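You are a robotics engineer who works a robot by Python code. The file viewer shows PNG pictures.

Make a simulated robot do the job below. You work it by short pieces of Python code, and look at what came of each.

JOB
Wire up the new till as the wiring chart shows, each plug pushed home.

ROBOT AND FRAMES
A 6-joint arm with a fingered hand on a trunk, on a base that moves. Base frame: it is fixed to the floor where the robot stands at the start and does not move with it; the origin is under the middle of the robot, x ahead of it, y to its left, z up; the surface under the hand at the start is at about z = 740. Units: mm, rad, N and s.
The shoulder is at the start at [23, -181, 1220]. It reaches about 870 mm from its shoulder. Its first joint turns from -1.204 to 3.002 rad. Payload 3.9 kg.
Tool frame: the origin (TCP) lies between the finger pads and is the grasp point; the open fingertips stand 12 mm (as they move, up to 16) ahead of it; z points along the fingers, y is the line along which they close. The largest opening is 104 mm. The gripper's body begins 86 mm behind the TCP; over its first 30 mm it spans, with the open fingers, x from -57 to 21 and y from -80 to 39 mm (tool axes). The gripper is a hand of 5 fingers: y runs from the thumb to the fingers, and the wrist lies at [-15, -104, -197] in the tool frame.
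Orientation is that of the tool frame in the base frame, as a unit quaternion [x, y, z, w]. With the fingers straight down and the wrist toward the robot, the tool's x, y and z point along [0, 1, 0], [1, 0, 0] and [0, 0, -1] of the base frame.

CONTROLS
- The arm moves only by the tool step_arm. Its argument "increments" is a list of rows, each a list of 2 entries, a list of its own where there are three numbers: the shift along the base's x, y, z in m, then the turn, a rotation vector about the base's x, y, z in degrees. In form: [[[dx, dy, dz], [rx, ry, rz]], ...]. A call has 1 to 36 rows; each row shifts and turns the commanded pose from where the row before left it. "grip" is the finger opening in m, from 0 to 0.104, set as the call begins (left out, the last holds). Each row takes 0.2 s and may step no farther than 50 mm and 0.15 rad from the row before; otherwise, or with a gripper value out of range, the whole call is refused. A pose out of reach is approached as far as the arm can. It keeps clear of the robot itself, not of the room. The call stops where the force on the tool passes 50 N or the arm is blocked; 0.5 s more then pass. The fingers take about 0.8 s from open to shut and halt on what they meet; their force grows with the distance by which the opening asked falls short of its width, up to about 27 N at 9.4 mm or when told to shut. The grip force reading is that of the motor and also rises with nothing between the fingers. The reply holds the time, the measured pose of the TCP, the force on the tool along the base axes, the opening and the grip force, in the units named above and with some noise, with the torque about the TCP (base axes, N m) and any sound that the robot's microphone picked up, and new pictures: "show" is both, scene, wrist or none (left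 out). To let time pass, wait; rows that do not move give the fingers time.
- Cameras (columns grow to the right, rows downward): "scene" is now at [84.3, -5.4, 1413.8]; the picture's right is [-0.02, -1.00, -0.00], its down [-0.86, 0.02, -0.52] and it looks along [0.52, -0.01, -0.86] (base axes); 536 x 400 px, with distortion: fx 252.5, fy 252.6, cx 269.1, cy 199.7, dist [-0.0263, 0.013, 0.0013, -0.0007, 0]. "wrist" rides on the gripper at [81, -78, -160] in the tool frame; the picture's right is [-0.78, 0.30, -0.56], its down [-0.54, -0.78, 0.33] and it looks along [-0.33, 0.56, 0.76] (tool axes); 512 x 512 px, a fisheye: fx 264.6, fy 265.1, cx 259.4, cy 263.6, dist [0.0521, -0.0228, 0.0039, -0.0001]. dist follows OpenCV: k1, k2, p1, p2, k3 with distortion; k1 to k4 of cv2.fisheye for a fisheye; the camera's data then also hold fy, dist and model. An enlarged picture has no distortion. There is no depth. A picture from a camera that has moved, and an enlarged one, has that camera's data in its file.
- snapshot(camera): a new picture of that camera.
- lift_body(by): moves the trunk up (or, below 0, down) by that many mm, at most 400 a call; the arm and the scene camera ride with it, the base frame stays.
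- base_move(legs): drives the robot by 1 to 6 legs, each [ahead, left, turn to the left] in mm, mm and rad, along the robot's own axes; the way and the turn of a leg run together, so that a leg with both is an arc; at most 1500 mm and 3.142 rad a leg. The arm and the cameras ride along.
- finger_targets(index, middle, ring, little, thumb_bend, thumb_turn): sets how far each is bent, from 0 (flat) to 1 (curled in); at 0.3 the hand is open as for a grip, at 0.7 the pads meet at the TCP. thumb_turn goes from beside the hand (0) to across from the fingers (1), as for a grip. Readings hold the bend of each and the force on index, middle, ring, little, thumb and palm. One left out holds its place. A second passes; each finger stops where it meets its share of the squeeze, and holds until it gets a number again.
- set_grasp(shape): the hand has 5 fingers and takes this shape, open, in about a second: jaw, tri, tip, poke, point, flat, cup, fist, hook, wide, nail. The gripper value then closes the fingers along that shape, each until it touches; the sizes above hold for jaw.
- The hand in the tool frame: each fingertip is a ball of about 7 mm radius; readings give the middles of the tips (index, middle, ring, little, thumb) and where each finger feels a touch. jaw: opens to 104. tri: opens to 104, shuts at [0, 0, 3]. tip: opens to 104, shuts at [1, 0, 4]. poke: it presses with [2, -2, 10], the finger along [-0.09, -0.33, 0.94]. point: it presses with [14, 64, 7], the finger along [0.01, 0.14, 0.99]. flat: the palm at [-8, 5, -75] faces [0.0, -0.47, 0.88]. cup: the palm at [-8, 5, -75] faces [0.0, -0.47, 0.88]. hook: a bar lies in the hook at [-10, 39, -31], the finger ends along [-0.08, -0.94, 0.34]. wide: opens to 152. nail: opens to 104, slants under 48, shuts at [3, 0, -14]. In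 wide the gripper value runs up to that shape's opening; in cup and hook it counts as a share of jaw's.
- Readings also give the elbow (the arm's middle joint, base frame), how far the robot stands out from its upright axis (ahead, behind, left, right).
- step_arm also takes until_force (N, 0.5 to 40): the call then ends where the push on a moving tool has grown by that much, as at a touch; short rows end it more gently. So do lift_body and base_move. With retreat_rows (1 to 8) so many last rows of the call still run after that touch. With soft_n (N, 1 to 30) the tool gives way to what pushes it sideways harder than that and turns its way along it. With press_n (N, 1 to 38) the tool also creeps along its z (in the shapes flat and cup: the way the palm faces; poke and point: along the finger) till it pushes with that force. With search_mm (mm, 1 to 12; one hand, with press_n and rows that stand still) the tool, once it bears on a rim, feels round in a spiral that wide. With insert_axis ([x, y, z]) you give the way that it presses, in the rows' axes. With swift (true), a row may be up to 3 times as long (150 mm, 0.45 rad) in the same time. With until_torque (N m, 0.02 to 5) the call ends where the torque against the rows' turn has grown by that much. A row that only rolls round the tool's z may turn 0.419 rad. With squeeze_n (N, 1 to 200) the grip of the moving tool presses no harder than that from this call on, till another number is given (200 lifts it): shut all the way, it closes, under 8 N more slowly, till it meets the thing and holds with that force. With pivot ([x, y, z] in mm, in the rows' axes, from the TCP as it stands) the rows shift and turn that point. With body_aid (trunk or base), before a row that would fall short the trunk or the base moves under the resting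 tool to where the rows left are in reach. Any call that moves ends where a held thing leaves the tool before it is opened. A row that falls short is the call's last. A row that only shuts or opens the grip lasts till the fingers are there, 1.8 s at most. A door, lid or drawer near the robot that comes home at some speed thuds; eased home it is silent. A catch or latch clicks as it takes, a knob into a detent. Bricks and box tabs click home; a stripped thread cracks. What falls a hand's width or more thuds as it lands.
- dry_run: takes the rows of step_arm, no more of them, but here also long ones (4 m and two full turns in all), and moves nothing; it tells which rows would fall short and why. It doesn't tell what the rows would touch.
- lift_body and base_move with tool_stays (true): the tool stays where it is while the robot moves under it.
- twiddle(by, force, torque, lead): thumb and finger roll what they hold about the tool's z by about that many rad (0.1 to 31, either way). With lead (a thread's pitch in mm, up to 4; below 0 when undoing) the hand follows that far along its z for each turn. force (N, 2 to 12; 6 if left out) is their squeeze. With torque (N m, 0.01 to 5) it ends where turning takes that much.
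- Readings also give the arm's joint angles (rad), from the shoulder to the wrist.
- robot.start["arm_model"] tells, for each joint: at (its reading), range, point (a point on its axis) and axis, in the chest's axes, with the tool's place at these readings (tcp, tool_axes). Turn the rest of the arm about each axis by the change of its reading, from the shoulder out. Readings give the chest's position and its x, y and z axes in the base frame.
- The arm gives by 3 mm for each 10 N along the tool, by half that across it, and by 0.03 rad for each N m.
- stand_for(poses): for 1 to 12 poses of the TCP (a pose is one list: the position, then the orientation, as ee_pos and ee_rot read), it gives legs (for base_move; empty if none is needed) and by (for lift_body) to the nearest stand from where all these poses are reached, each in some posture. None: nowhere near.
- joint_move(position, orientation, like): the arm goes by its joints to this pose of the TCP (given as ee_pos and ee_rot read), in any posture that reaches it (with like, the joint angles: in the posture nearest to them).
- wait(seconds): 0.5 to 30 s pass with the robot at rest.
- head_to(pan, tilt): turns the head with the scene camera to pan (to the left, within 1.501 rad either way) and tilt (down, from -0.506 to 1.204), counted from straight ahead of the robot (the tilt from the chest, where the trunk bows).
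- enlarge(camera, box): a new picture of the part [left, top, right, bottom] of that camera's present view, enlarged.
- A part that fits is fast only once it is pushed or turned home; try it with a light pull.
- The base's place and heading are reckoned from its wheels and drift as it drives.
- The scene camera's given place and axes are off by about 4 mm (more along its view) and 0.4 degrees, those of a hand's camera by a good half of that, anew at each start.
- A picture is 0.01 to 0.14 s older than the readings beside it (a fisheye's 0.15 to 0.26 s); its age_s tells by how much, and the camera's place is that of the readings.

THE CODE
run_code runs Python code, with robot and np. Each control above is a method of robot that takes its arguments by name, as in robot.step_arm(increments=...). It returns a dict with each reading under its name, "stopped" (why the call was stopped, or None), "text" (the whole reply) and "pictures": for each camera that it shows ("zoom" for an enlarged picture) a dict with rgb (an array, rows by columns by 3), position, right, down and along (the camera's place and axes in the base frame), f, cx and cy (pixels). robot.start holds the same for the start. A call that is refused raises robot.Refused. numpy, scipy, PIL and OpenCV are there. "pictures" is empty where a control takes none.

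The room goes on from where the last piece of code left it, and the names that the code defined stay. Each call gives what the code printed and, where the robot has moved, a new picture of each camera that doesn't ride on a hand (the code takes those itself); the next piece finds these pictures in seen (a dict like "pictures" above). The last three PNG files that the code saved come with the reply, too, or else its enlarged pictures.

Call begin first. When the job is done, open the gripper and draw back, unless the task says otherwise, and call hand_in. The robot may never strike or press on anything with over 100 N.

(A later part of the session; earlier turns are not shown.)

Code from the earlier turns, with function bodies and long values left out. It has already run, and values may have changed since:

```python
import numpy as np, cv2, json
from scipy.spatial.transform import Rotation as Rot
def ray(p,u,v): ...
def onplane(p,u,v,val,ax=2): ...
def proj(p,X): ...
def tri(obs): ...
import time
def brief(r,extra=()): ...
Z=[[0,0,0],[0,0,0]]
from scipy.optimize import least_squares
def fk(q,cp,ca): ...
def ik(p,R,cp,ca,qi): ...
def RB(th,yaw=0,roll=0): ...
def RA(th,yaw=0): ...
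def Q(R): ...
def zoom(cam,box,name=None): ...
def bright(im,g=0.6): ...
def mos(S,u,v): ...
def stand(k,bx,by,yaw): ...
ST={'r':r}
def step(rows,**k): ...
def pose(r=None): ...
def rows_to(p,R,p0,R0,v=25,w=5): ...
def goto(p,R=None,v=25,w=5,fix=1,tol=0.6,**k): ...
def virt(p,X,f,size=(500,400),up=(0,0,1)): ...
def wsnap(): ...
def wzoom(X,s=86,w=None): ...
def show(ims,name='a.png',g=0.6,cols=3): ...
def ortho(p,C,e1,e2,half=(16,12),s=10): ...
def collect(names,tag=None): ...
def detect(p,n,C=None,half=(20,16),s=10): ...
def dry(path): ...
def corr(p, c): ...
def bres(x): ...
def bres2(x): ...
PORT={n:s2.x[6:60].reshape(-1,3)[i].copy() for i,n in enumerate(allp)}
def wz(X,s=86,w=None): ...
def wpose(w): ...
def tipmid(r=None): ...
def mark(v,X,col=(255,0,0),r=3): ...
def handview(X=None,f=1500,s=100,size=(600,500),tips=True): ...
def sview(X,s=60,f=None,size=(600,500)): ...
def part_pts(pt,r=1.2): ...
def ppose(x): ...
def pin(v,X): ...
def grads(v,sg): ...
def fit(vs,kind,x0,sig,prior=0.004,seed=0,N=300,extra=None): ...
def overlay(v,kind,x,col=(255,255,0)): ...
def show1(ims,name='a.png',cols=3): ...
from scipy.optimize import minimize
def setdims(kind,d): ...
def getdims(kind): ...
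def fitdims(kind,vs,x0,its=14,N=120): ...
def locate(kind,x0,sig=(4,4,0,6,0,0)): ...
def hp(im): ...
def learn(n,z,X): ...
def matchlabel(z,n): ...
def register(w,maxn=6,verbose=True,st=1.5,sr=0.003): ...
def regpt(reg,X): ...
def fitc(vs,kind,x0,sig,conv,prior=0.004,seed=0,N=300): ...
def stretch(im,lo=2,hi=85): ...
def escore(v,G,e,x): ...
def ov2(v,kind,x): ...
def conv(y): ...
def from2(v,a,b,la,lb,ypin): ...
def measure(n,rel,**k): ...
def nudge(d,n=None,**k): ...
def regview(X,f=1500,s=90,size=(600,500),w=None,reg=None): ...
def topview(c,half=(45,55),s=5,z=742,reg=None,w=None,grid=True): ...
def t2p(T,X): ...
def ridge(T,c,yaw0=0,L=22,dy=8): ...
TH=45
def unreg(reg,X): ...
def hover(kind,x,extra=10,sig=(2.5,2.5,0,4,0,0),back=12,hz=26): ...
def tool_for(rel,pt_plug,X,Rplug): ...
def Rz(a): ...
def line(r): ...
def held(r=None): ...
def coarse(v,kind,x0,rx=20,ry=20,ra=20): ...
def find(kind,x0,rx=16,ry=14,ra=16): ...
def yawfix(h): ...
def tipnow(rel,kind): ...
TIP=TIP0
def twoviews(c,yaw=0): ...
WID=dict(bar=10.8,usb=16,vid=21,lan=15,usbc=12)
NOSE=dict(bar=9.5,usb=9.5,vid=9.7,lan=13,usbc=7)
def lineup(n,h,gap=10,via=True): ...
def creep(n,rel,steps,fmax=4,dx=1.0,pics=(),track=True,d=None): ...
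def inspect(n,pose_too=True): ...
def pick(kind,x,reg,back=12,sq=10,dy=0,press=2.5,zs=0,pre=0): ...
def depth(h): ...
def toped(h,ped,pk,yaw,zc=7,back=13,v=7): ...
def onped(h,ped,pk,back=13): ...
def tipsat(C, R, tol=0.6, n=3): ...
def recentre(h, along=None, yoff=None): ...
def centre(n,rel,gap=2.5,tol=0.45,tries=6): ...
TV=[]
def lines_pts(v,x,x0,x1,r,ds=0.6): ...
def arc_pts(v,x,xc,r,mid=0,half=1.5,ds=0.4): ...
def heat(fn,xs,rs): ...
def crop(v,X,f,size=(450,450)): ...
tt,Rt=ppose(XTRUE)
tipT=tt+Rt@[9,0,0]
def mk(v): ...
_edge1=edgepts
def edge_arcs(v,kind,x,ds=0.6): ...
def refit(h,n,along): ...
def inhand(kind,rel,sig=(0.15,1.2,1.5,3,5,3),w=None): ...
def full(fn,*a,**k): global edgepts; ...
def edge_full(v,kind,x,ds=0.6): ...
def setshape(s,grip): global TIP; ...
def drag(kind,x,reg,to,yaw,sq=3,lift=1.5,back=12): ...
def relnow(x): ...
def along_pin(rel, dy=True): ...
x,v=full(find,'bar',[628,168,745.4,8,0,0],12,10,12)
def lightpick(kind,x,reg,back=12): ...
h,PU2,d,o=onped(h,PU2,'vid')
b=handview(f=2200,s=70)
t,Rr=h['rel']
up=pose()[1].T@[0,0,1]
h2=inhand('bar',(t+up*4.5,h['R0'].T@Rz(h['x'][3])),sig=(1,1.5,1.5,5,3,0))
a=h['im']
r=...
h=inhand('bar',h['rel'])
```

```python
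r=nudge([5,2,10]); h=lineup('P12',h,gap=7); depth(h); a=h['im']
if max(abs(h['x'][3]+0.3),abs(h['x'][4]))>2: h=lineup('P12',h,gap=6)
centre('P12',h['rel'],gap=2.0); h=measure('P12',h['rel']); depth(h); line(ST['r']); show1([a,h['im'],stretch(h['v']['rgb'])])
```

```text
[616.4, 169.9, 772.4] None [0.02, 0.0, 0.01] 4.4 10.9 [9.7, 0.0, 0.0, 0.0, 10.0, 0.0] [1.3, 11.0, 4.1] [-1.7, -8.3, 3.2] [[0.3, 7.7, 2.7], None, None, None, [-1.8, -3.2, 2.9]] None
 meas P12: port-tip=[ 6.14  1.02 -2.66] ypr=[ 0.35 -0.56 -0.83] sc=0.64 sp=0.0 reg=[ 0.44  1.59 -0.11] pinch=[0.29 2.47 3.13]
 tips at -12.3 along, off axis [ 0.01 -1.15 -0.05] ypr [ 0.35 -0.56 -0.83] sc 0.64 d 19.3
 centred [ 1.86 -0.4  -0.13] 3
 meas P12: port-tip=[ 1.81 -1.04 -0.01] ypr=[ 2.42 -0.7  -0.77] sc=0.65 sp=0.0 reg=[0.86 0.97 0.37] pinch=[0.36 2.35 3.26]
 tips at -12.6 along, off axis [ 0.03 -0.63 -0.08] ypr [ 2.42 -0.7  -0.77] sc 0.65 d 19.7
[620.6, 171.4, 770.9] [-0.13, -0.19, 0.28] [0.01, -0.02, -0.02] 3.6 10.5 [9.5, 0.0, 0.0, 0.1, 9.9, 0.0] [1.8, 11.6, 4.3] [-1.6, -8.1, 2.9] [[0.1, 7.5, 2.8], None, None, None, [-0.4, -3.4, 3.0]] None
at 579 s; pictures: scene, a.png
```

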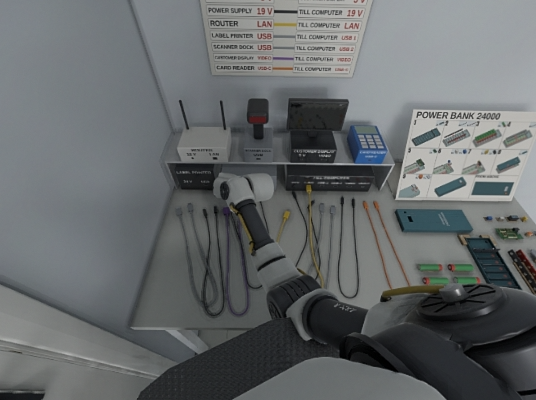

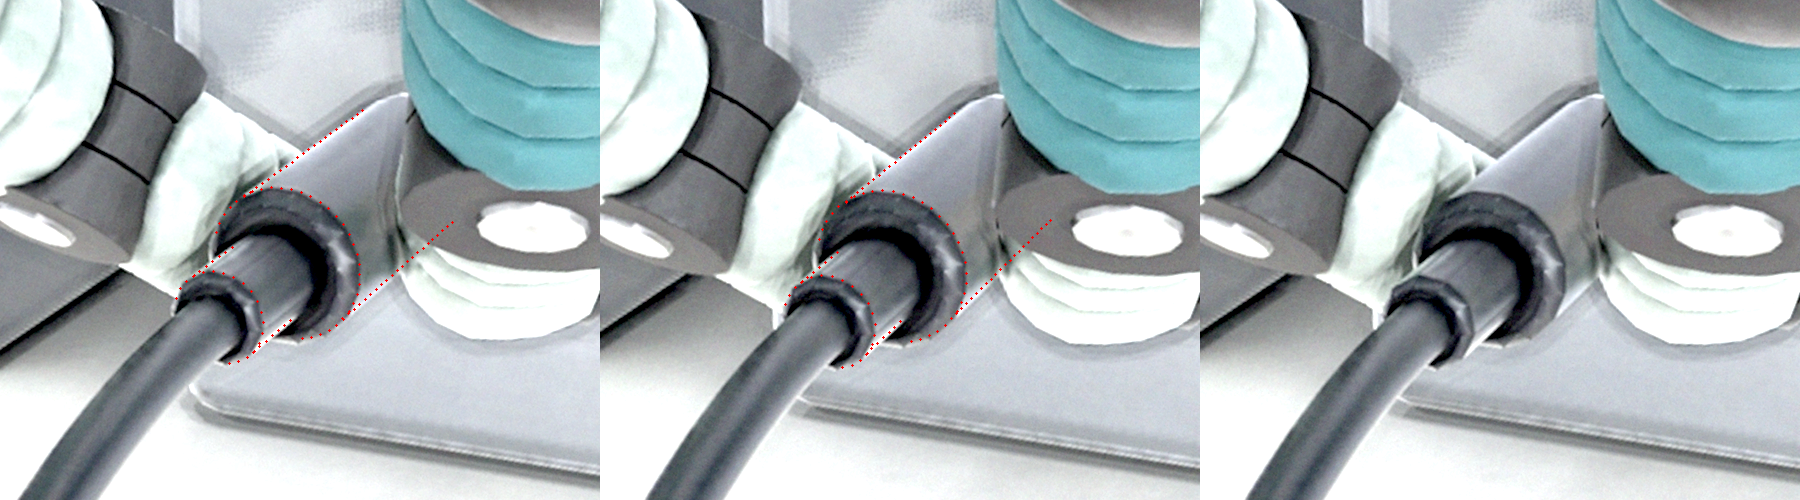

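```python
def edge_arcs(v,kind,x,ds=0.6):
    if kind!='bar' or (ppose(x)[1].T@(v['position']-ppose(x)[0]))[0]>-60: return _edge1(v,kind,x,ds)
    a=arc_pts(v,x,-24.8,5.42,0,2.0,ds*0.7); b=arc_pts(v,x,-35.5,3.17,0,2.0,ds*0.7); b[:,6]=1.5
    c=lines_pts(v,x,-24,-2,5.35,ds); c[:,6]=0.7; d=lines_pts(v,x,-35,-28,3.12,ds); d[:,6]=0.5
    e=arc_pts(v,x,-0.5,5.12,0,1.4,ds*0.7); e[:,6]=1.5
    return np.vstack([a,b,c,d,e])
def edge_full(v,kind,x,ds=0.6):
    e=edge_arcs(v,kind,x,ds)
    if kind=='bar' and (ppose(x)[1].T@(v['position']-ppose(x)[0]))[0]<=-60: e=np.vstack([e,arc_pts(v,x,8,2.4,0,1.0,ds)])
    return e
edgepts=edge_arcs; NOSE['bar']=9.2
h=measure('P12',h['rel']); centre('P12',h['rel'],gap=1.5,tol=0.35)
ims=[]
for i in range(6):
    h=measure('P12',h['rel']); F=ST['r']['mean force']; print('   F',F,ST['r']['finger forces']); ims.append(h['im'])
    if F[0]<-0.9 or h['err'][0]<-3.5: break
    d=np.clip(h['err']*[0,0.6,0.6],-0.5,0.5)+[0.8,0,0]; nudge(d)
show1(ims[-3:])
```

```text
meas P12: port-tip=[ 2.11 -1.25  0.13] ypr=[ 2.7  -0.52 -0.77] sc=0.58 sp=0.0 reg=[0.86 0.97 0.36] pinch=[0.4  2.45 3.31]
 centred [ 0.8   0.37 -0.02] 5
 meas P12: port-tip=[ 1.88 -0.39 -0.59] ypr=[ 2.91 -0.89 -0.78] sc=0.60 sp=0.1 reg=[-0.61  0.92 -0.26] pinch=[0.25 2.38 3.19]
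   F [0.03, -0.08, -0.24] [9.7, 0.0, 0.0, 0.0, 9.8, 0.0]
 meas P12: port-tip=[ 0.77 -0.16 -0.71] ypr=[ 3.17 -0.77 -0.78] sc=0.59 sp=0.1 reg=[ 0.66  1.11 -0.38] pinch=[0.26 2.42 3.22]
   F [0.22, 0.08, 0.01] [9.5, 0.0, 0.1, 0.0, 9.8, 0.1]
 meas P12: port-tip=[ 0.58 -0.31  0.08] ypr=[ 3.38 -0.96 -0.81] sc=0.60 sp=0.0 reg=[0.66 0.46 0.15] pinch=[0.21 2.45 3.2 ]
   F [-0.11, -0.01, -0.39] [9.6, 0.1, 0.1, 0.0, 9.7, 0.1]
 meas P12: port-tip=[-0.46 -0.3   0.51] ypr=[ 2.21 -0.63 -0.79] sc=0.58 sp=0.1 reg=[-0.23  1.27 -0.45] pinch=[0.47 2.48 3.46]
   F [0.14, 0.04, -0.22] [9.8, 0.0, 0.1, 0.1, 9.8, 0.0]
 meas P12: port-tip=[-1.51 -0.2   0.24] ypr=[ 2.32 -0.68 -0.72] sc=0.58 sp=0.0 reg=[ 1.51  1.16 -0.13] pinch=[0.49 2.64 3.47]
   F [0.14, -0.17, -0.47] [9.8, 0.0, 0.0, 0.0, 9.9, 0.0]
 meas P12: port-tip=[-1.45 -0.55  0.05] ypr=[ 3.49 -0.38 -0.73] sc=0.60 sp=0.0 reg=[ 1.59  1.09 -0.17] pinch=[0.2  2.47 3.19]
   F [-0.34, 0.01, -0.52] [9.7, 0.0, 0.1, 0.0, 9.7, 0.1]
at 596 s; pictures: scene, a.png
```

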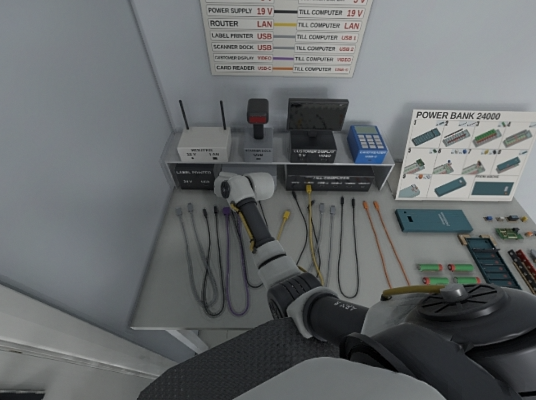

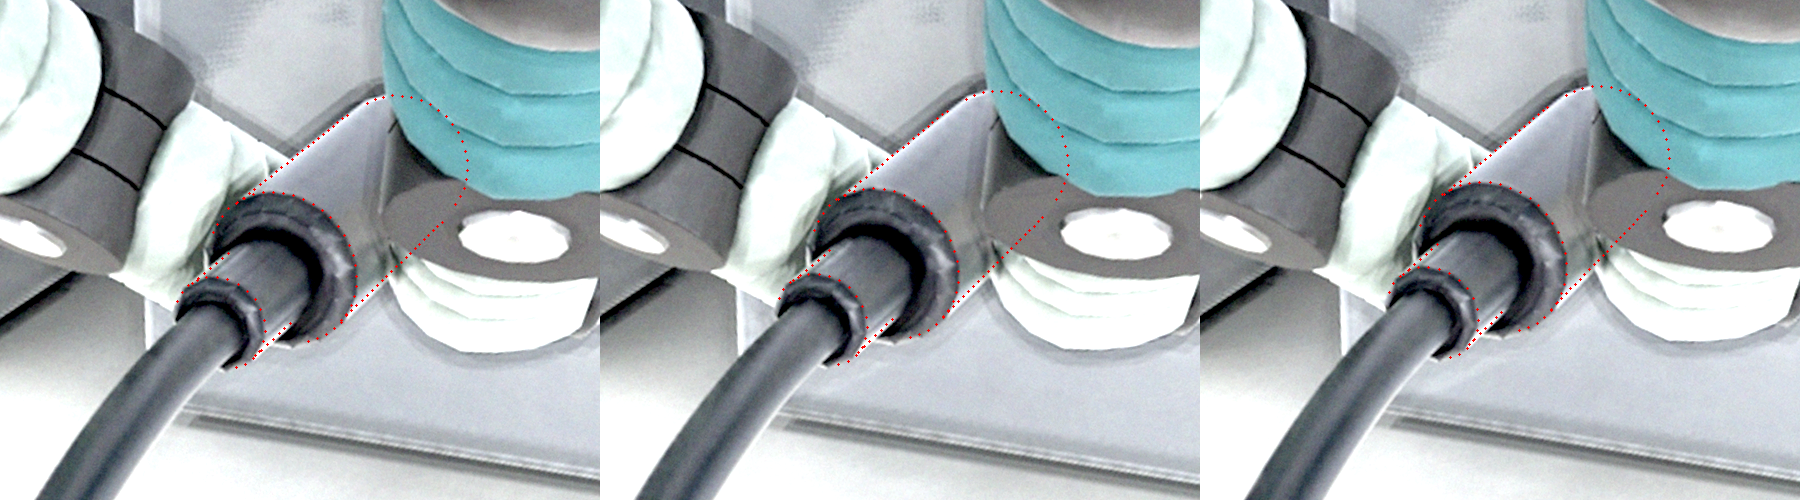

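```python
def stepin(n,h,steps,fmax,dmax,dx=0.9):
    ims=[]
    for i in range(steps):
        tipdepth=-h['err'][0]; pinch=regpt(h['reg'],h['t']+h['R']@[-13,0,0]); ep=PORT[n]-pinch; ep[1]+=-0.005*(-ep[0])
        wgt=np.clip((tipdepth-1.5)/3,0,1); e=(1-wgt)*h['err']+wgt*ep
        r=nudge(np.clip(e*[0,0.6,0.6],-0.5,0.5)+[dx,0,0]); snd=[l for l in r['text'].split('\n') if 'heard' in l]
        h=measure(n,h['rel']); r=ST['r']; F=r['mean force']; snd+=[l for l in r['text'].split('\n') if 'heard' in l]
        print('   F',F,r['wrist_torque'],r['finger forces'],snd or ''); ims.append(h['im'])
        if -F[0]>fmax or -h['err'][0]>dmax or not held() or snd: break
    return h,ims
h,ims=stepin('P12',h,6,3.5,6); show1(ims[-3:])
```

```text
meas P12: port-tip=[-2.81 -0.57  0.04] ypr=[ 5.51 -1.18 -0.79] sc=0.61 sp=0.0 reg=[ 0.25  1.58 -0.33] pinch=[0.21 2.52 3.24]
   F [-1.83, 0.44, -0.37] [-0.02, 0.05, 0.04] [10.2, 0.0, 0.0, 0.1, 9.8, 0.1] 
 meas P12: port-tip=[-3.78 -0.74  0.15] ypr=[ 4.85  2.05 -0.76] sc=0.61 sp=0.1 reg=[0.73 1.95 0.28] pinch=[-0.53  2.2   2.5 ]
   F [-1.62, 0.52, -1.3] [0.0, -0.02, 0.0] [11.9, 0.1, 0.1, 0.0, 10.8, 0.0] 
 meas P12: port-tip=[-5.5   0.43  2.22] ypr=[11.67  5.86 -0.5 ] sc=0.38 sp=3.6 reg=[0.56 0.41 0.49] pinch=[-0.74 -1.47  2.94]
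   F [0.04, -0.7, -1.18] [-0.02, -0.01, -0.01] [0.0, 0.0, 0.1, 0.1, 0.1, 0.0]
at 600 s; pictures: scene, a.png
```

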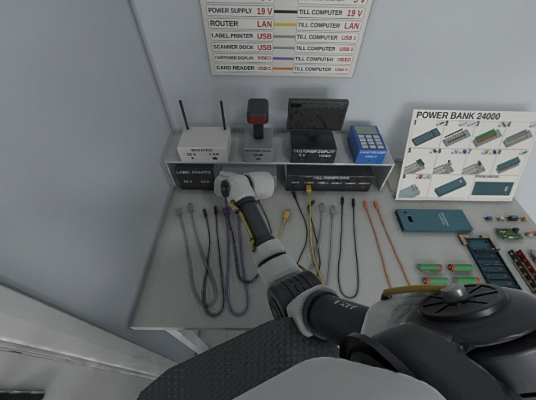

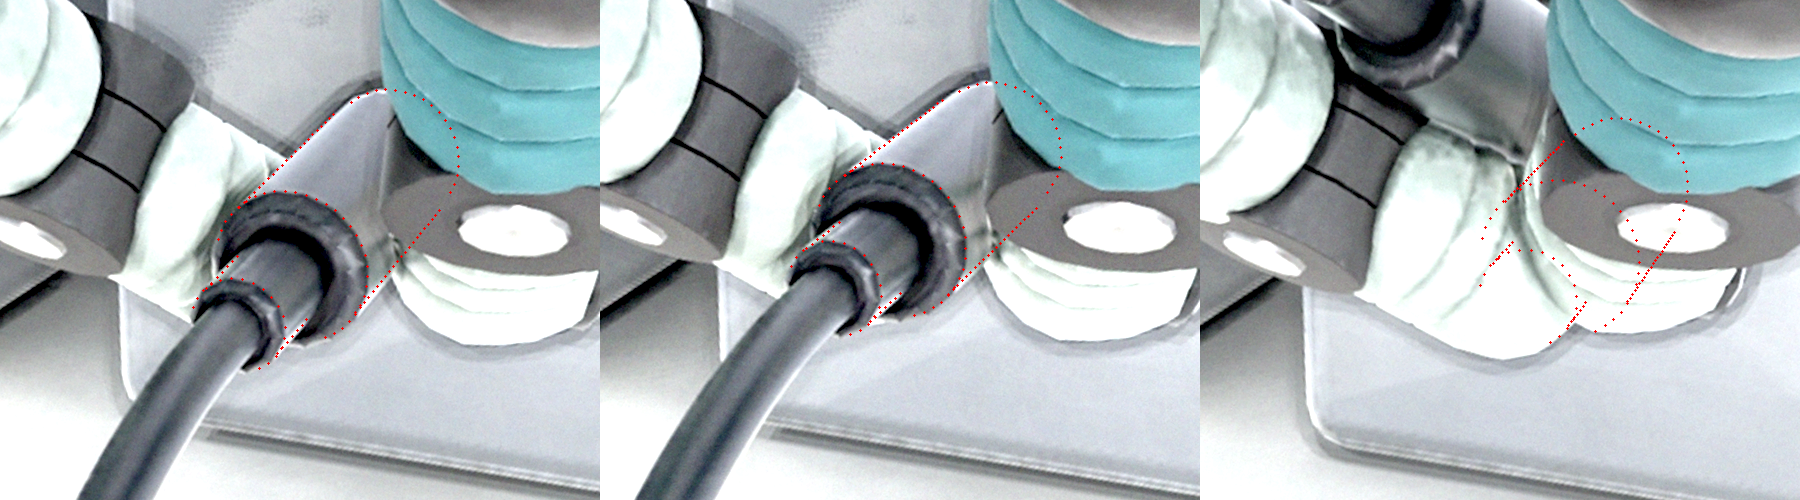

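```python
a=handview(pose()[0]+[0,0,5],f=1500,s=100)
r=step([Z]*4,grip=0.016,squeeze_n=4); ST['r']=robot.wait(seconds=0.5); b=handview(pose()[0]+[0,0,0],f=1500,s=100); show([a,b])
```

```text
at 602 s; pictures: scene, a.png
```

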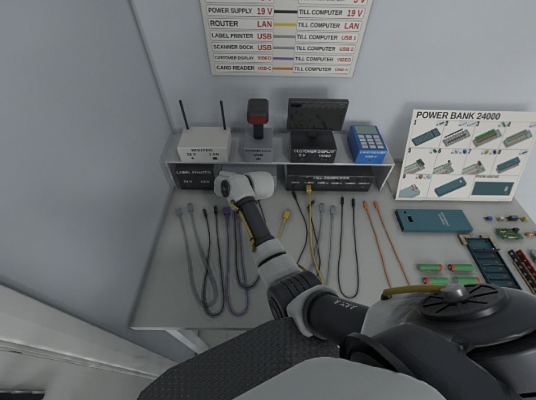

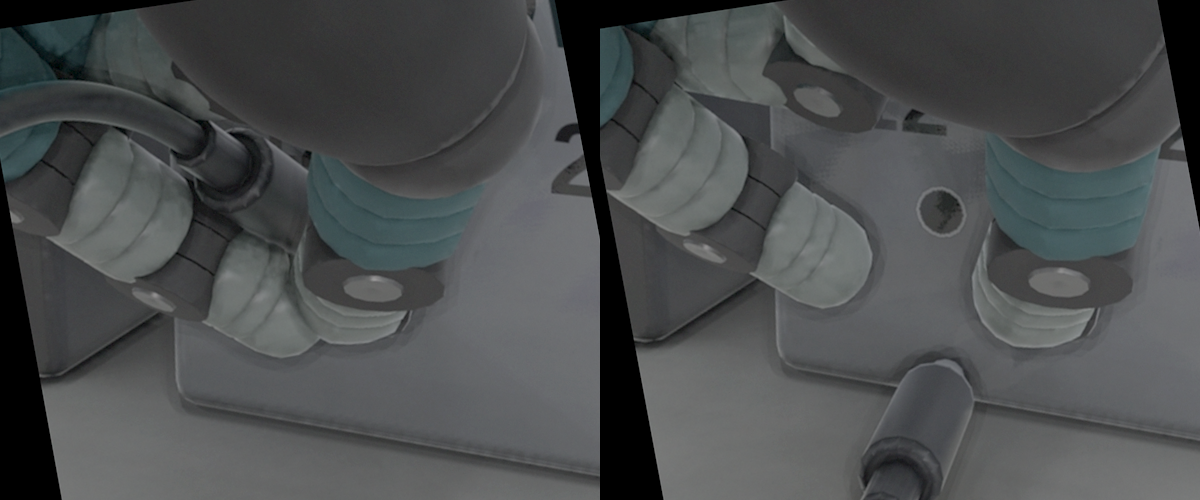

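```python
def find2(kind,x0,rx=12,ry=10,ra=12,grip=None):
    # steep view first, then the low view from the grasp attitude; fit both
    t,Rp=ppose(x0); C=t+Rp@[-13,0,0]; Ch=C.copy(); Ch[0]=min(Ch[0],600)
    goto(Ch+[0,0,50],RB(28,x0[3]),fix=0,**({'grip':grip/1000} if grip else {}))
    x,v1=full(find,kind,x0,rx,ry,ra)
    t,Rp=ppose(x); C=t+Rp@[-13,0,0]; R=RB(TH,x[3]); goto(C+[-3,0,22]-R@TIP,R,fix=0); ST['r']=robot.wait(seconds=0.5)
    v2=regview(C,f=2000,s=72); x,sc=full(fit,[v1,v2],kind,x,[1.2,1,0.5,2,0,0],prior=0.002); print(' find2',x,round(sc,2))
    return x,v2,[full(ov2,v1,kind,x),full(ov2,v2,kind,x)]
r=nudge([-20,0,15],grip=0.019)
x,v,ims=find2('bar',[633,173,745.4,10,0,0])
h=lightpick('bar',x,v['reg'],back=11); show1(ims+[h['im']])
```

```text
find [638.44 169.07 745.4   10.15  -0.    -0.  ] 0.58 [0.21 0.24 1.26]
 find2 [638.92 169.99 745.7   11.9   -0.    -0.  ] 0.61
 down [628.0, 169.9, 751.1] [0.3, 0.0, 0.0, 0.0, 0.1, 0.1] [626.2, 171.0, 750.3] [-0.19, 0.2, 2.05]
 shut [626.6, 171.2, 750.7] 2.9 3.1 [6.2, 0.0, 0.0, 0.1, 3.2, 0.0] [-0.42, 0.72, 3.19] [0.0, 10.7, 5.6] [0.6, -11.0, 2.5] d 21.7 None
 tips at -8.5 along, off axis [-0.07 -0.02  4.48] ypr [13.44 -0.92 -0.11] sc 0.59 d 20.8
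 held True [3.2, 0.0, 0.0, 0.0, 3.5, 0.1]
at 615 s; pictures: scene, a.png
```

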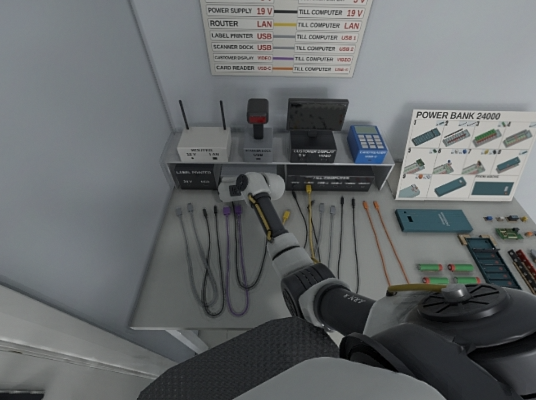

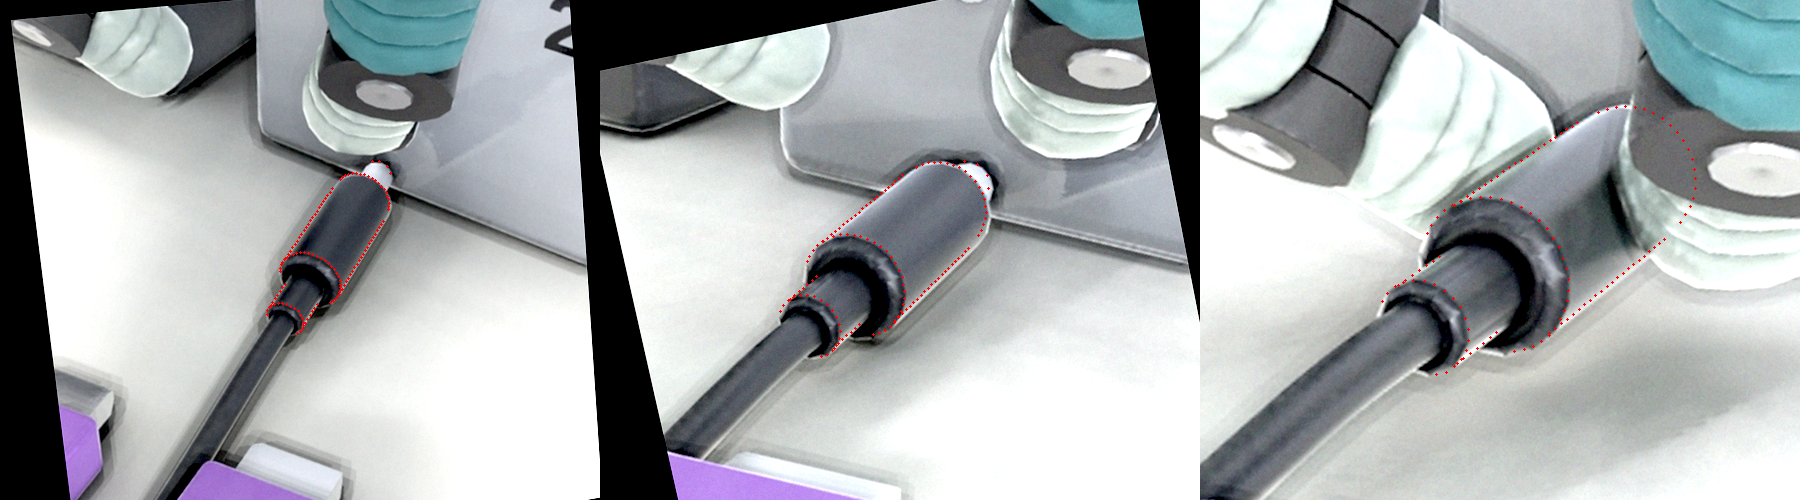

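```python
r=nudge([-6,0,14]); h=lineup('P12',h,gap=6); depth(h)
if max(abs(h['x'][3]+0.3),abs(h['x'][4]))>1.5: h=lineup('P12',h,gap=5)
centre('P12',h['rel'],gap=1.5,tol=0.35); h=measure('P12',h['rel']); a=h['im']
h,ims=stepin('P12',h,8,1.2,6,dx=0.7); depth(h); show1([a]+ims[-2:])
```

```text
[623.7, 174.9, 780.3] None [0.03, -0.02, 0.0] 3.0 2.7 [3.3, 0.0, 0.0, 0.0, 3.3, 0.0] [1.3, 9.8, 5.4] [0.6, -11.0, 2.5] [[2.3, 5.9, 5.9], None, None, None, [1.8, -5.4, 4.7]] None
 meas P12: port-tip=[ 4.42  2.47 -7.19] ypr=[-4.51 -6.52 -0.1 ] sc=0.53 sp=0.5 reg=[0.35 0.6  0.3 ] pinch=[ 6.71 -2.21  3.4 ]
 tips at -8.2 along, off axis [-0.21  1.86  3.08] ypr [-4.51 -6.52 -0.1 ] sc 0.53 d 20.8
[623.8, 173.5, 777.0] None [-0.03, 0.02, 0.01] 3.0 2.8 [3.1, 0.0, 0.0, 0.0, 3.3, 0.1] [1.3, 9.8, 5.4] [0.6, -11.0, 2.5] [[2.3, 4.9, 6.9], None, None, None, [2.5, -5.6, 5.5]] None
 meas P12: port-tip=[ 4.4   1.11 -1.48] ypr=[-1.65  0.74 -0.81] sc=0.52 sp=0.0 reg=[ 0.83  1.62 -0.25] pinch=[ 6.72 -2.31  3.4 ]
 centred [ 1.81  0.2  -0.05] 1
 meas P12: port-tip=[ 1.79 -1.64 -1.67] ypr=[ 0.92 -2.77 -0.76] sc=0.50 sp=0.2 reg=[1.24 1.   0.49] pinch=[ 6.39 -1.54  3.21]
 meas P12: port-tip=[ 1.65 -1.58 -0.62] ypr=[ 1.5  -2.56 -0.81] sc=0.50 sp=0.1 reg=[ 1.05  1.   -0.63] pinch=[ 6.41 -1.39  3.32]
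   F [0.07, -0.54, -0.13] [0.01, 0.01, 0.01] [3.5, 0.0, 0.0, 0.0, 3.5, 0.0] 
 meas P12: port-tip=[ 0.28 -1.5   1.59] ypr=[ 2.3  -0.57 -0.87] sc=0.49 sp=0.3 reg=[1.36 2.01 0.77] pinch=[ 6.89 -0.92  3.98]
   F [-0.05, -0.12, -0.37] [-0.03, 0.02, -0.01] [3.5, 0.0, 0.0, 0.0, 3.4, 0.0] 
 meas P12: port-tip=[ 0.19 -1.26 -0.89] ypr=[ 3.04 -2.36 -0.89] sc=0.52 sp=0.2 reg=[ 0.48  0.35 -0.65] pinch=[ 6.45 -1.01  3.49]
   F [-0.49, -0.18, -0.15] [-0.03, 0.0, -0.04] [3.4, 0.1, 0.0, 0.0, 3.5, 0.0] 
 meas P12: port-tip=[-1.07  0.87 -1.41] ypr=[ 6.02 -7.71 -0.92] sc=0.29 sp=1.2 reg=[0.5  0.72 0.24] pinch=[ 6.74 -3.78  4.13]
   F [-0.26, 0.04, -0.27] [-0.04, 0.02, -0.02] [0.1, 0.1, 0.0, 0.0, 0.0, 0.0] 
 tips at -8.4 along, off axis [-0.81  2.95  3.65] ypr [ 6.02 -7.71 -0.92] sc 0.29 d 13.7
at 626 s; pictures: scene, a.png
```

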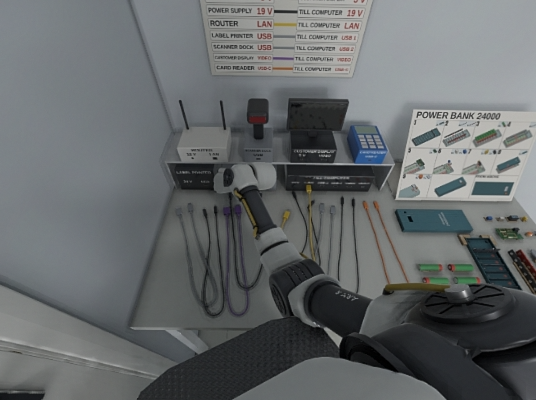

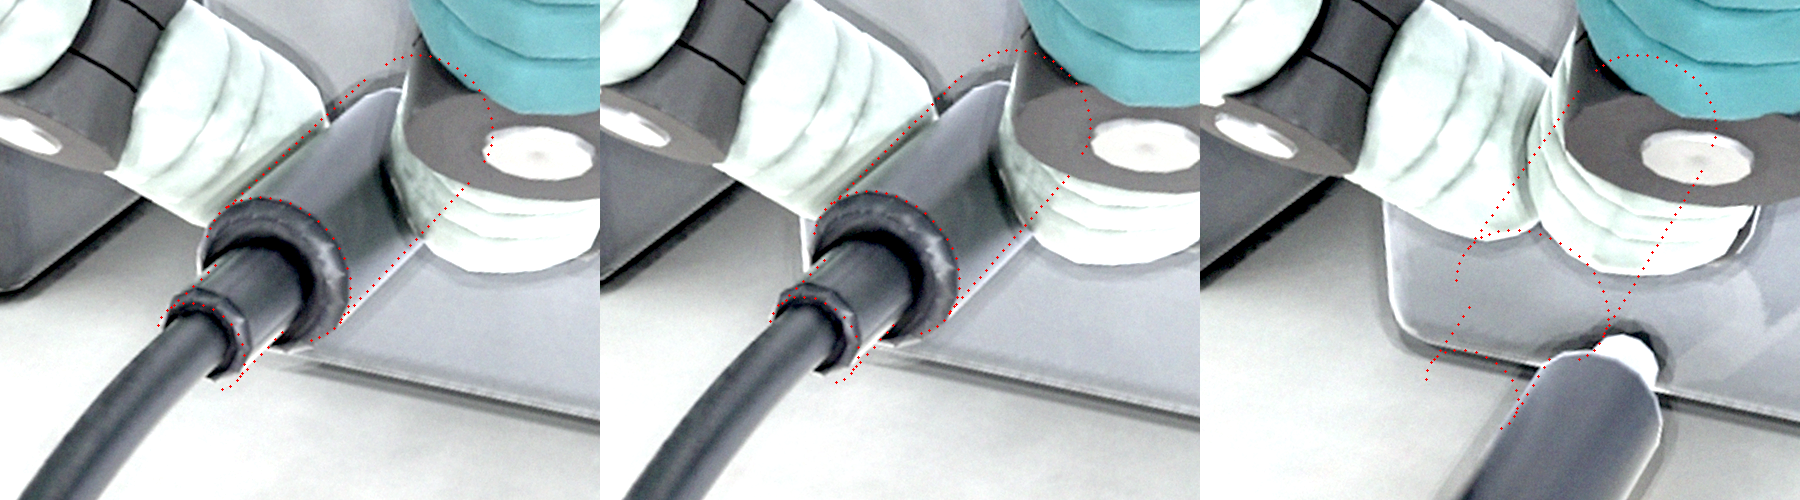

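```python
r=nudge([-25,0,25],grip=0.026); r=goto([590,-60,800],RB(45),fix=0)
C=PORT['TLAN']+[-21,0,0]; R=RB(45,0); r=goto(C+[0,0,18]-R@TIP,R,fix=0); tipsat(C+[0,0,16],R); r=nudge([0,0,-16]); tipsat(C,R)
r=step([Z]*5,grip=0,squeeze_n=4); line(r)
for i in range(10):
    r=step([[[0.001,0,0],[0,0,0]],Z,Z,Z]); line(r)
    if r['mean force'][0]<-14: break
a=handview(f=2000,s=80)
r=step([Z]*3,grip=0.026); r=nudge([-15,0,22]); show([a])
```

```text
tipsat [-0.59  0.03 -0.22]
 tipsat [0.12 0.33 0.84]
[623.0, -98.2, 770.6] [0.29, -0.15, 0.15] [0.01, -0.01, 0.03] 10.7 3.6 [4.4, 0.0, 0.0, 0.1, 4.3, 0.0] [0.9, 10.7, 3.5] [-0.5, -13.8, 3.0] [[1.1, 6.3, 4.4], None, None, None, [-0.5, -9.1, 2.6]] None
[623.1, -98.0, 770.6] [0.4, -0.06, -0.13] [-0.03, -0.01, -0.04] 10.8 3.7 [4.1, 0.1, 0.0, 0.0, 4.6, 0.0] [0.9, 10.7, 3.5] [0.2, -13.8, 3.1] [[1.2, 6.2, 3.7], None, None, None, [-0.2, -9.9, 2.9]] None
[624.0, -99.3, 770.0] [-1.18, 0.87, 0.08] [0.02, 0.0, -0.01] 10.8 3.4 [5.2, 0.0, 0.1, 0.0, 4.2, 0.1] [0.9, 10.7, 3.5] [-0.4, -14.2, 3.0] [[0.0, 6.8, 4.5], None, None, None, [1.0, -8.2, 2.4]] None
[625.1, -100.0, 770.5] [-3.58, 0.42, -0.22] [-0.02, -0.01, -0.01] 10.8 3.4 [5.3, 0.0, 0.0, 0.0, 4.7, 0.0] [0.9, 10.7, 3.5] [0.9, -14.1, 3.4] [[1.0, 5.7, 4.4], None, None, None, [1.2, -7.4, 3.4]] None
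[626.6, -98.1, 771.6] [-4.75, 0.22, -0.06] [-0.01, 0.02, -0.02] 10.7 4.3 [5.3, 0.0, 0.0, 0.0, 4.5, 0.1] [0.9, 10.7, 3.5] [0.9, -14.1, 3.4] [[1.5, 6.5, 3.6], None, None, None, [0.0, -8.7, 3.3]] None
[626.8, -98.0, 771.7] [-4.32, 0.92, -0.11] [0.02, 0.03, 0.02] 9.6 4.2 [5.1, 0.1, 0.1, 0.1, 4.4, 0.0] [0.9, 10.7, 3.5] [0.9, -14.1, 3.4] [[0.6, 5.9, 4.0], None, None, None, [1.3, -9.1, 3.1]] None
[628.2, -97.9, 769.5] [-4.17, 0.69, -0.05] [0.0, 0.0, 0.0] 10.6 3.9 [5.0, 0.0, 0.0, 0.1, 4.5, 0.1] [0.9, 10.7, 3.5] [1.2, -15.4, 3.5] [[1.1, 5.9, 3.2], None, None, None, [1.7, -9.0, 3.6]] None
[628.6, -97.9, 769.7] [-4.75, 0.55, -0.19] [0.0, 0.04, -0.03] 10.6 3.5 [5.1, 0.0, 0.1, 0.0, 4.6, 0.0] [0.9, 10.7, 3.5] [1.2, -15.4, 3.5] [[0.9, 6.2, 4.1], None, None, None, [1.4, -9.2, 3.2]] None
[629.8, -99.1, 771.3] [-4.46, 0.26, 0.49] [0.01, 0.01, -0.03] 10.7 4.2 [5.1, 0.0, 0.0, 0.1, 4.7, 0.1] [0.9, 10.7, 3.5] [-0.1, -15.8, 4.0] [[0.1, 6.2, 4.1], None, None, None, [-0.1, -8.9, 3.1]] None
[631.4, -99.4, 770.5] [-4.72, 1.74, 0.12] [0.03, 0.03, -0.01] 10.7 3.8 [6.0, 0.0, 0.0, 0.1, 4.3, 0.0] [0.9, 10.7, 3.5] [0.8, -13.8, 3.1] [[1.6, 5.9, 3.3], None, None, None, [-0.6, -8.8, 2.8]] None
[631.4, -99.4, 770.5] [-4.8, 1.88, 0.43] [0.02, -0.03, -0.01] 10.7 3.9 [6.0, 0.1, 0.0, 0.1, 4.3, 0.1] [0.9, 10.7, 3.5] [0.8, -13.8, 3.1] [[1.1, 6.7, 3.8], None, None, None, [-0.7, -8.3, 2.6]] None
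at 653 s; pictures: scene, a.png
```

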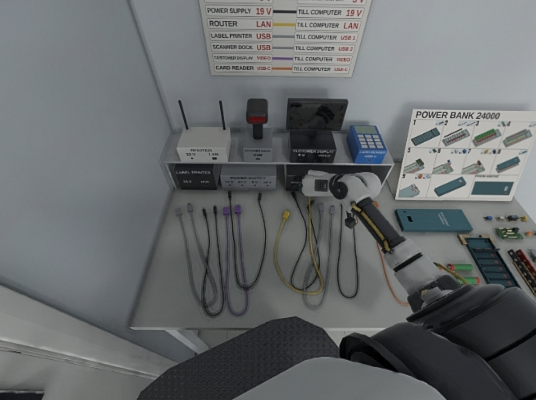

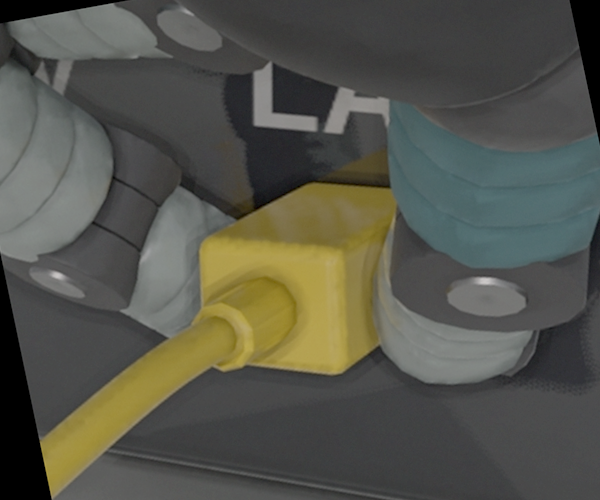

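```python
def escore(v,G,e,x,shift=None,raw=False):
    t,R=ppose(x); a=pin(v,e[:,:3]@R.T+t); b=pin(v,(e[:,:3]+0.2*e[:,3:6])@R.T+t); d=b-a; L=np.linalg.norm(d,axis=1)+1e-6
    nx,ny=-d[:,1]/L,d[:,0]/L
    m=(a[None]+(shift[:,None] if shift is not None else 0)).astype(np.float32)
    gx=cv2.remap(G[0],m[...,0],m[...,1],cv2.INTER_LINEAR); gy=cv2.remap(G[1],m[...,0],m[...,1],cv2.INTER_LINEAR)
    gn=np.linalg.norm(gx*nx[:,None]+gy*ny[:,None],axis=2); gt=np.linalg.norm(-gx*ny[:,None]+gy*nx[:,None],axis=2)
    s=np.clip(gn-gt,0,None); s=s**1.5/(s**1.5+0.09**1.5)
    w=e[:,6]*np.minimum(L/L.max()*1.5,1)
    if 'mask' in v:
        mk=cv2.remap(v['mask'],m[...,0],m[...,1],cv2.INTER_LINEAR); s=s*mk+0.35*(1-mk)
    S=(s*w).sum(1)/w.sum(); return S if shift is not None else S[0]
def barfit(v,t,Rp,rng_mm=3.5,K=7):
    c0=t+Rp@[-13,0,0]
    def cv_(y):
        Rr=Rp@Rot.from_euler('ZY',y[2:4],degrees=True).as_matrix(); return np.r_[c0+Rp@[0,y[0],y[1]]+Rr@[13,0,0],Rot.from_matrix(Rr).as_euler('ZYX',degrees=True)]
    x0=cv_(np.zeros(4)); G=grads(v,1.6); pm=v['f']/np.linalg.norm(c0-v['position']); pk=[]
    for xc,r,k in [(-24.8,5.42,1),(-35.5,3.17,1.4)]:
        n=int(rng_mm*k*pm); uu,vv=np.meshgrid(np.arange(-n,n+1),np.arange(-n,n+1)); sh=np.stack([uu.ravel(),vv.ravel()],1).astype(float)
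        H=escore(v,G,arc_pts(v,x0,xc,r,0,2.0,0.35),x0,shift=sh).reshape(uu.shape).astype(np.float32)
        mx=np.argwhere(H==cv2.dilate(H,np.ones((5,5)))); mx=sorted(mx,key=lambda m:-H[m[0],m[1]])[:K]
        pk.append([pin(v,t+Rp@[xc,0,0])+[uu[j,i],vv[j,i]] for j,i in mx])
    e=edge_arcs(v,'bar',x0,0.5); cs=[]
    def rs(y,a,b):
        tt,R=ppose(cv_(y)); return np.r_[pin(v,tt+R@[-24.8,0,0])-a,pin(v,tt+R@[-35.5,0,0])-b]
    def cost(y): return -escore(v,G,e,cv_(y))+0.0015*((y/[2,2,6,6])**2).sum()
    for a in pk[0]:
        for b in pk[1]:
            y=least_squares(rs,np.zeros(4),args=(a,b),max_nfev=8).x; cs.append((cost(y),y))
    cs.sort(key=lambda c:c[0]); out=[]
    for c,y in cs[:6]:
        e=edge_arcs(v,'bar',cv_(y),0.5)
        s=minimize(cost,y,method='Nelder-Mead',options=dict(initial_simplex=np.vstack([y,y+np.diag([.25,.25,.9,.9])]),xatol=0.02,fatol=1e-4,maxfev=200)); out.append((s.fun,cv_(s.x)))
    out.sort(key=lambda c:c[0]); tips=[x[:3]+ppose(x)[1]@[9,0,0] for _,x in out]
    riv=[f-out[0][0] for (f,_),tp in zip(out,tips) if np.linalg.norm(tp-tips[0])>0.7]
    return out[0][1],-out[0][0],(min(riv) if riv else 1)
t0=time.time()
for v in TV:
    Rp=Rt@Rot.from_euler('ZY',[3,-3],degrees=True).as_matrix(); c=tt+Rt@[-13,0.8,-0.8]
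    x,sc,mg=barfit(mk(v),c+Rp@[13,0,0],Rp); t,Rp=ppose(x); print(t+Rp@[9,0,0]-tipT,x[3:5],round(sc,2),round(mg,2))
print(time.time()-t0)
_inh0=inhand; HIST=[]
def inhand(kind,rel,sig=(0.15,1.2,1.5,3,5,3),w=None):
    if kind!='bar': h=_inh0(kind,rel,sig,w); HIST.append(h); return h
    w=w or wsnap(); p0,R0=wpose(w); t=p0+R0@rel[0]; Rp=R0@rel[1]; X=t+Rp@[-21,0,0]; F=2800
    v=virt(wz(X,60,w),X,F,(600,500),up=R0@[-0.707,0,-0.707]); f=np.array(ST['r']['fingertips'])
    th=p0+R0@(f[4]+[0.4,0,0.4]); u=pin(v,th); rad=7.6*F/np.linalg.norm(th-v['position'])
    m=np.ones((500,600),np.float32); cv2.circle(m,(int(u[0]),int(u[1])),int(rad),0,-1); cv2.rectangle(m,(int(u[0]-rad),0),(600,int(u[1])),0,-1); v['mask']=m
    x,sc,mg=barfit(v,t,Rp); t,Rp2=ppose(x)
    h=dict(x=x,t=t,R=Rp2,sc=sc,sp=mg*10,im=ov2(v,kind,x),rel=(R0.T@(t-p0),R0.T@Rp2),w=w,p0=p0,R0=R0,v=v,kind=kind); HIST.append(h); return h
r=goto([600,60,800],RB(40),fix=0,grip=0.019)
x,v,ims=find2('bar',[637,170,745.4,10,0,0]); show1(ims)
```

```text
[-0.02  0.43  0.09] [ 0.78 -0.13] 0.53 0.06
[ 0.01 -0.06 -0.21] [0.23 0.35] 0.56 0.01
[-0.03  0.61  0.22] [ 0.97 -0.25] 0.53 0.0
[-0.02  0.5   0.24] [ 0.93 -0.32] 0.51 0.06
9.78861141204834
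 find [637.31 175.17 745.4    8.51   0.     0.  ] 0.52 [1.61 0.24 1.34]
 find2 [637.96 176.05 745.33   9.2    0.    -0.  ] 0.57
at 658 s; pictures: scene, a.png
```

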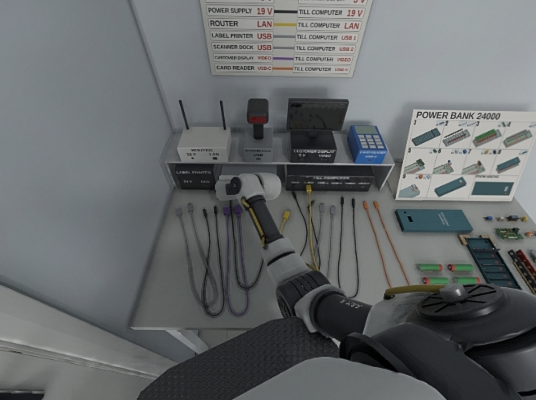

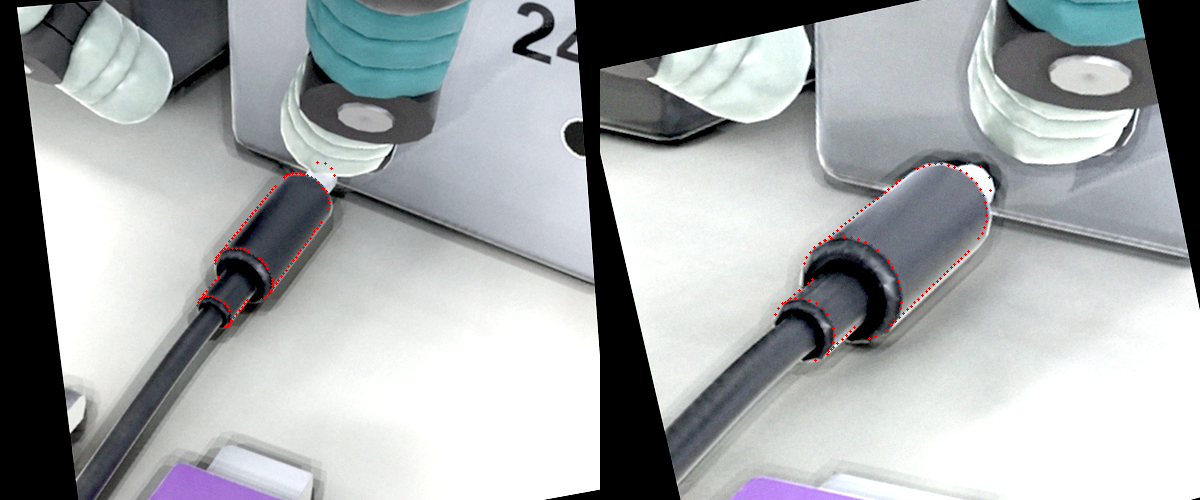

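```python
def edge_arcs(v,kind,x,ds=0.6):
    if kind!='bar' or (ppose(x)[1].T@(v['position']-ppose(x)[0]))[0]>-60: return _edge1(v,kind,x,ds)
    a=arc_pts(v,x,-24.8,5.42,0,2.0,ds*0.7); b=arc_pts(v,x,-35.5,3.17,0,2.0,ds*0.7); b[:,6]=1.5
    c=lines_pts(v,x,-24,-2,5.35,ds); d=lines_pts(v,x,-35,-28,3.12,ds); R=ppose(x)[1]
    c[:,6]=np.where((c[:,:3]*[0,1,1])@R[2]>0,0.8,0.25); d[:,6]=np.where((d[:,:3]*[0,1,1])@R[2]>0,0.5,0.2)
    e=arc_pts(v,x,-0.5,5.12,0,1.4,ds*0.7); e[:,6]=1.5
    return np.vstack([a,b,c,d,e])
edgepts=edge_arcs
def regrasp(h,d,drop=4.0,sq=10):
    kind=h['kind']
    r=nudge(d+[0,0,-1.0]); r=step([Z]*3); print(' rest',r['mean force'],r['finger forces'])
    r=step([[[0,0,-drop/4000],[0,0,0]]]*4+[Z]*3,grip=(WID[kind]-0.3)/1000); print(' slid',r['mean force'],r['finger forces'],r['finger_gap'])
    t,Rr=h['rel']; up=pose()[1].T@[0,0,1]; c=t+Rr@[-13,0,0]+up*(drop+0.3); R2=h['R0'].T@Rz(h['x'][3])
    h2=inhand(kind,(c+R2@[13,0,0],R2),sig=(0.5,1.5,1.5,5,3,3)); depth(h2); return h2
def closelift(h2,sq=10):
    r=step([Z]*4,grip=0,squeeze_n=sq)
    r=step([[[0,0,0.003],[0,0,0]]]*3+[Z]*2); print(' lifted',r['finger forces'],r['finger_gap'],r.get('touch'))
    h=inhand(h2['kind'],along_pin(h2['rel']),sig=(0.2,1.5,1.5,4,4,3)); depth(h); return h
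h=lightpick('bar',x,v['reg'],back=12.5); a=h['im']
toped(h,PU2,'vid',11,zc=4)
h,PU2,d,o=onped(h,PU2,'vid')
h2=regrasp(h,d); show1([a,o,h2['im']])
```

```text
down [621.6, 173.6, 752.0] [0.1, 0.0, 0.0, 0.0, 0.1, 0.0] [621.5, 173.3, 751.6] [-0.05, 0.48, 1.64]
 shut [621.4, 173.7, 752.3] 6.8 3.3 [4.7, 0.0, 0.0, 0.1, 2.2, 0.1] [-0.14, 0.79, 2.05] [0.4, 10.9, 5.4] [-0.1, -9.2, 1.6] d 20.1 None
 tips at -13.1 along, off axis [-0.18  1.21  6.09] ypr [ 6.74 -0.37 -0.25] sc 0.53 d 20.1
 held True [2.6, 0.0, 0.0, 0.0, 2.6, 0.0]
 held True [555.7, 139.3, 769.9]
 tips at -12.5 along, off axis [-0.3   0.38  5.39] ypr [10.77 -2.39 -0.39] sc 0.56 d 21.3
 ped [571.46 142.   745.3    8.36   0.     0.  ] 0.56 to go [-0.46  0.22 -6.57]
 rest [0.21, 0.07, 1.46] [2.8, 0.0, 0.0, 0.1, 3.3, 0.0]
 slid [0.29, -0.21, 3.85] [3.6, 0.0, 0.0, 0.1, 0.3, 0.1] 11.0
 tips at -13.6 along, off axis [-0.09  0.94  2.31] ypr [ 5.17 -0.14  0.17] sc 0.5 d 25.9
at 675 s; pictures: scene, a.png
```

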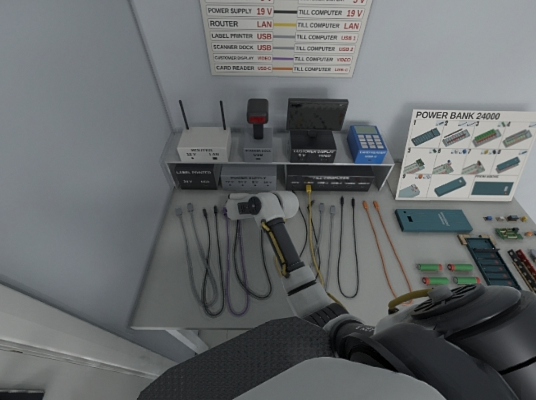

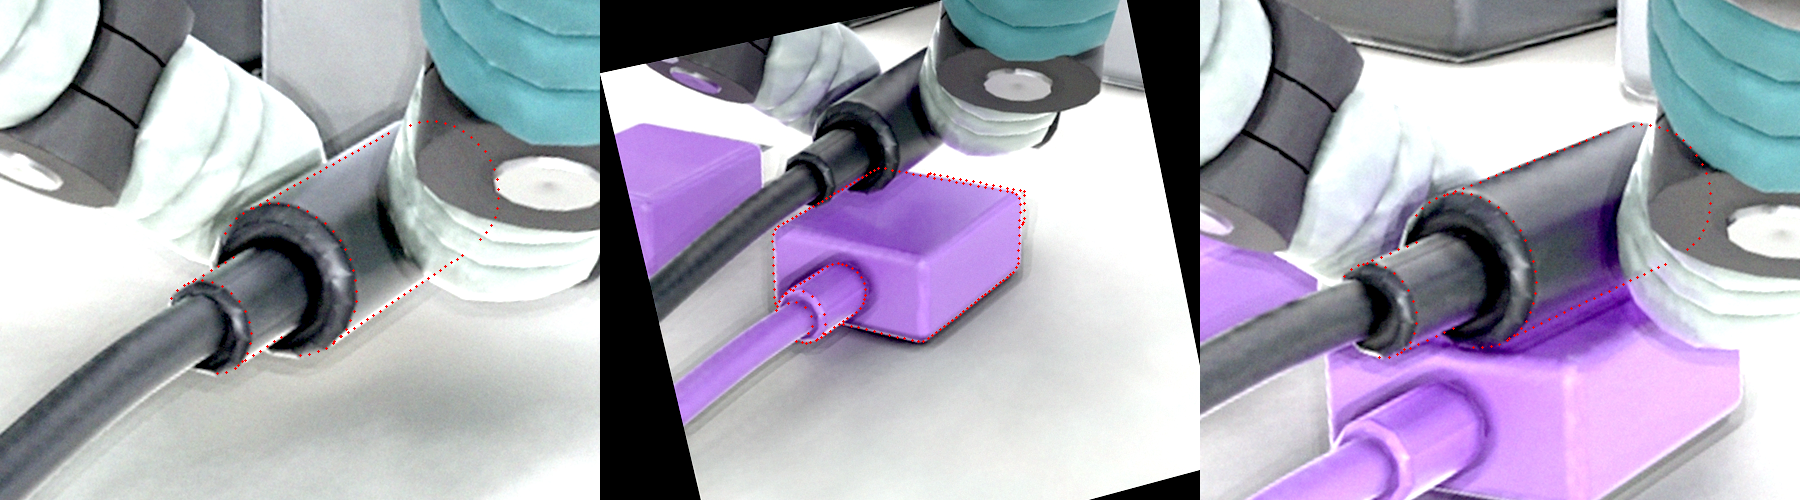

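```python
r=nudge([0,0.3,-1]); h=closelift(h2,sq=11); a=h['im']
r=nudge([5,2,10]); h=lineup('P12',h,gap=6); depth(h)
if max(abs(h['x'][3]+0.3),abs(h['x'][4]))>1.5: h=lineup('P12',h,gap=5)
centre('P12',h['rel'],gap=1.8,tol=0.35); h=measure('P12',h['rel']); depth(h); line(ST['r']); show1([a,h['im']])
```

```text
lifted [4.2, 0.1, 0.0, 0.1, 4.2, 0.0] 8.0 [[0.8, 4.6, 2.1], None, None, None, [-0.1, -6.3, 2.1]]
 tips at -13.2 along, off axis [-0.23  0.83  1.53] ypr [10.27 -2.94 -0.03] sc 0.54 d 21.5
[617.5, 176.3, 773.0] None [0.03, 0.02, -0.01] 8.1 5.0 [4.2, 0.0, 0.0, 0.0, 4.2, 0.1] [1.2, 9.0, 4.3] [0.0, -12.5, 2.7] [[1.3, 3.6, 3.7], None, None, None, [0.3, -7.2, 3.4]] None
 meas P12: port-tip=[ 4.31 -0.87 -1.36] ypr=[-1.24 -1.1   0.07] sc=0.51 sp=0.5 reg=[1.44 1.83 0.27] pinch=[ 1.37 -2.37  4.55]
 tips at -13.2 along, off axis [-0.01  0.62  1.29] ypr [-1.24 -1.1   0.07] sc 0.51 d 21.5
 centred [ 1.21 -0.12  0.29] 2
 meas P12: port-tip=[ 1.26 -0.31  0.46] ypr=[-0.97 -1.14  0.05] sc=0.52 sp=0.6 reg=[0.21 0.35 0.17] pinch=[ 1.46 -2.33  4.65]
 tips at -13.2 along, off axis [-0.02  0.58  1.43] ypr [-0.97 -1.14  0.05] sc 0.52 d 21.5
[621.6, 175.9, 771.8] [-0.53, 0.0, -0.1] [0.0, -0.02, 0.02] 8.1 5.1 [4.1, 0.1, 0.1, 0.0, 4.3, 0.0] [1.2, 9.0, 4.3] [0.0, -12.5, 2.7] [[0.9, 4.2, 3.6], None, None, None, [-0.3, -6.9, 3.7]] None
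at 687 s; pictures: scene, a.png
```

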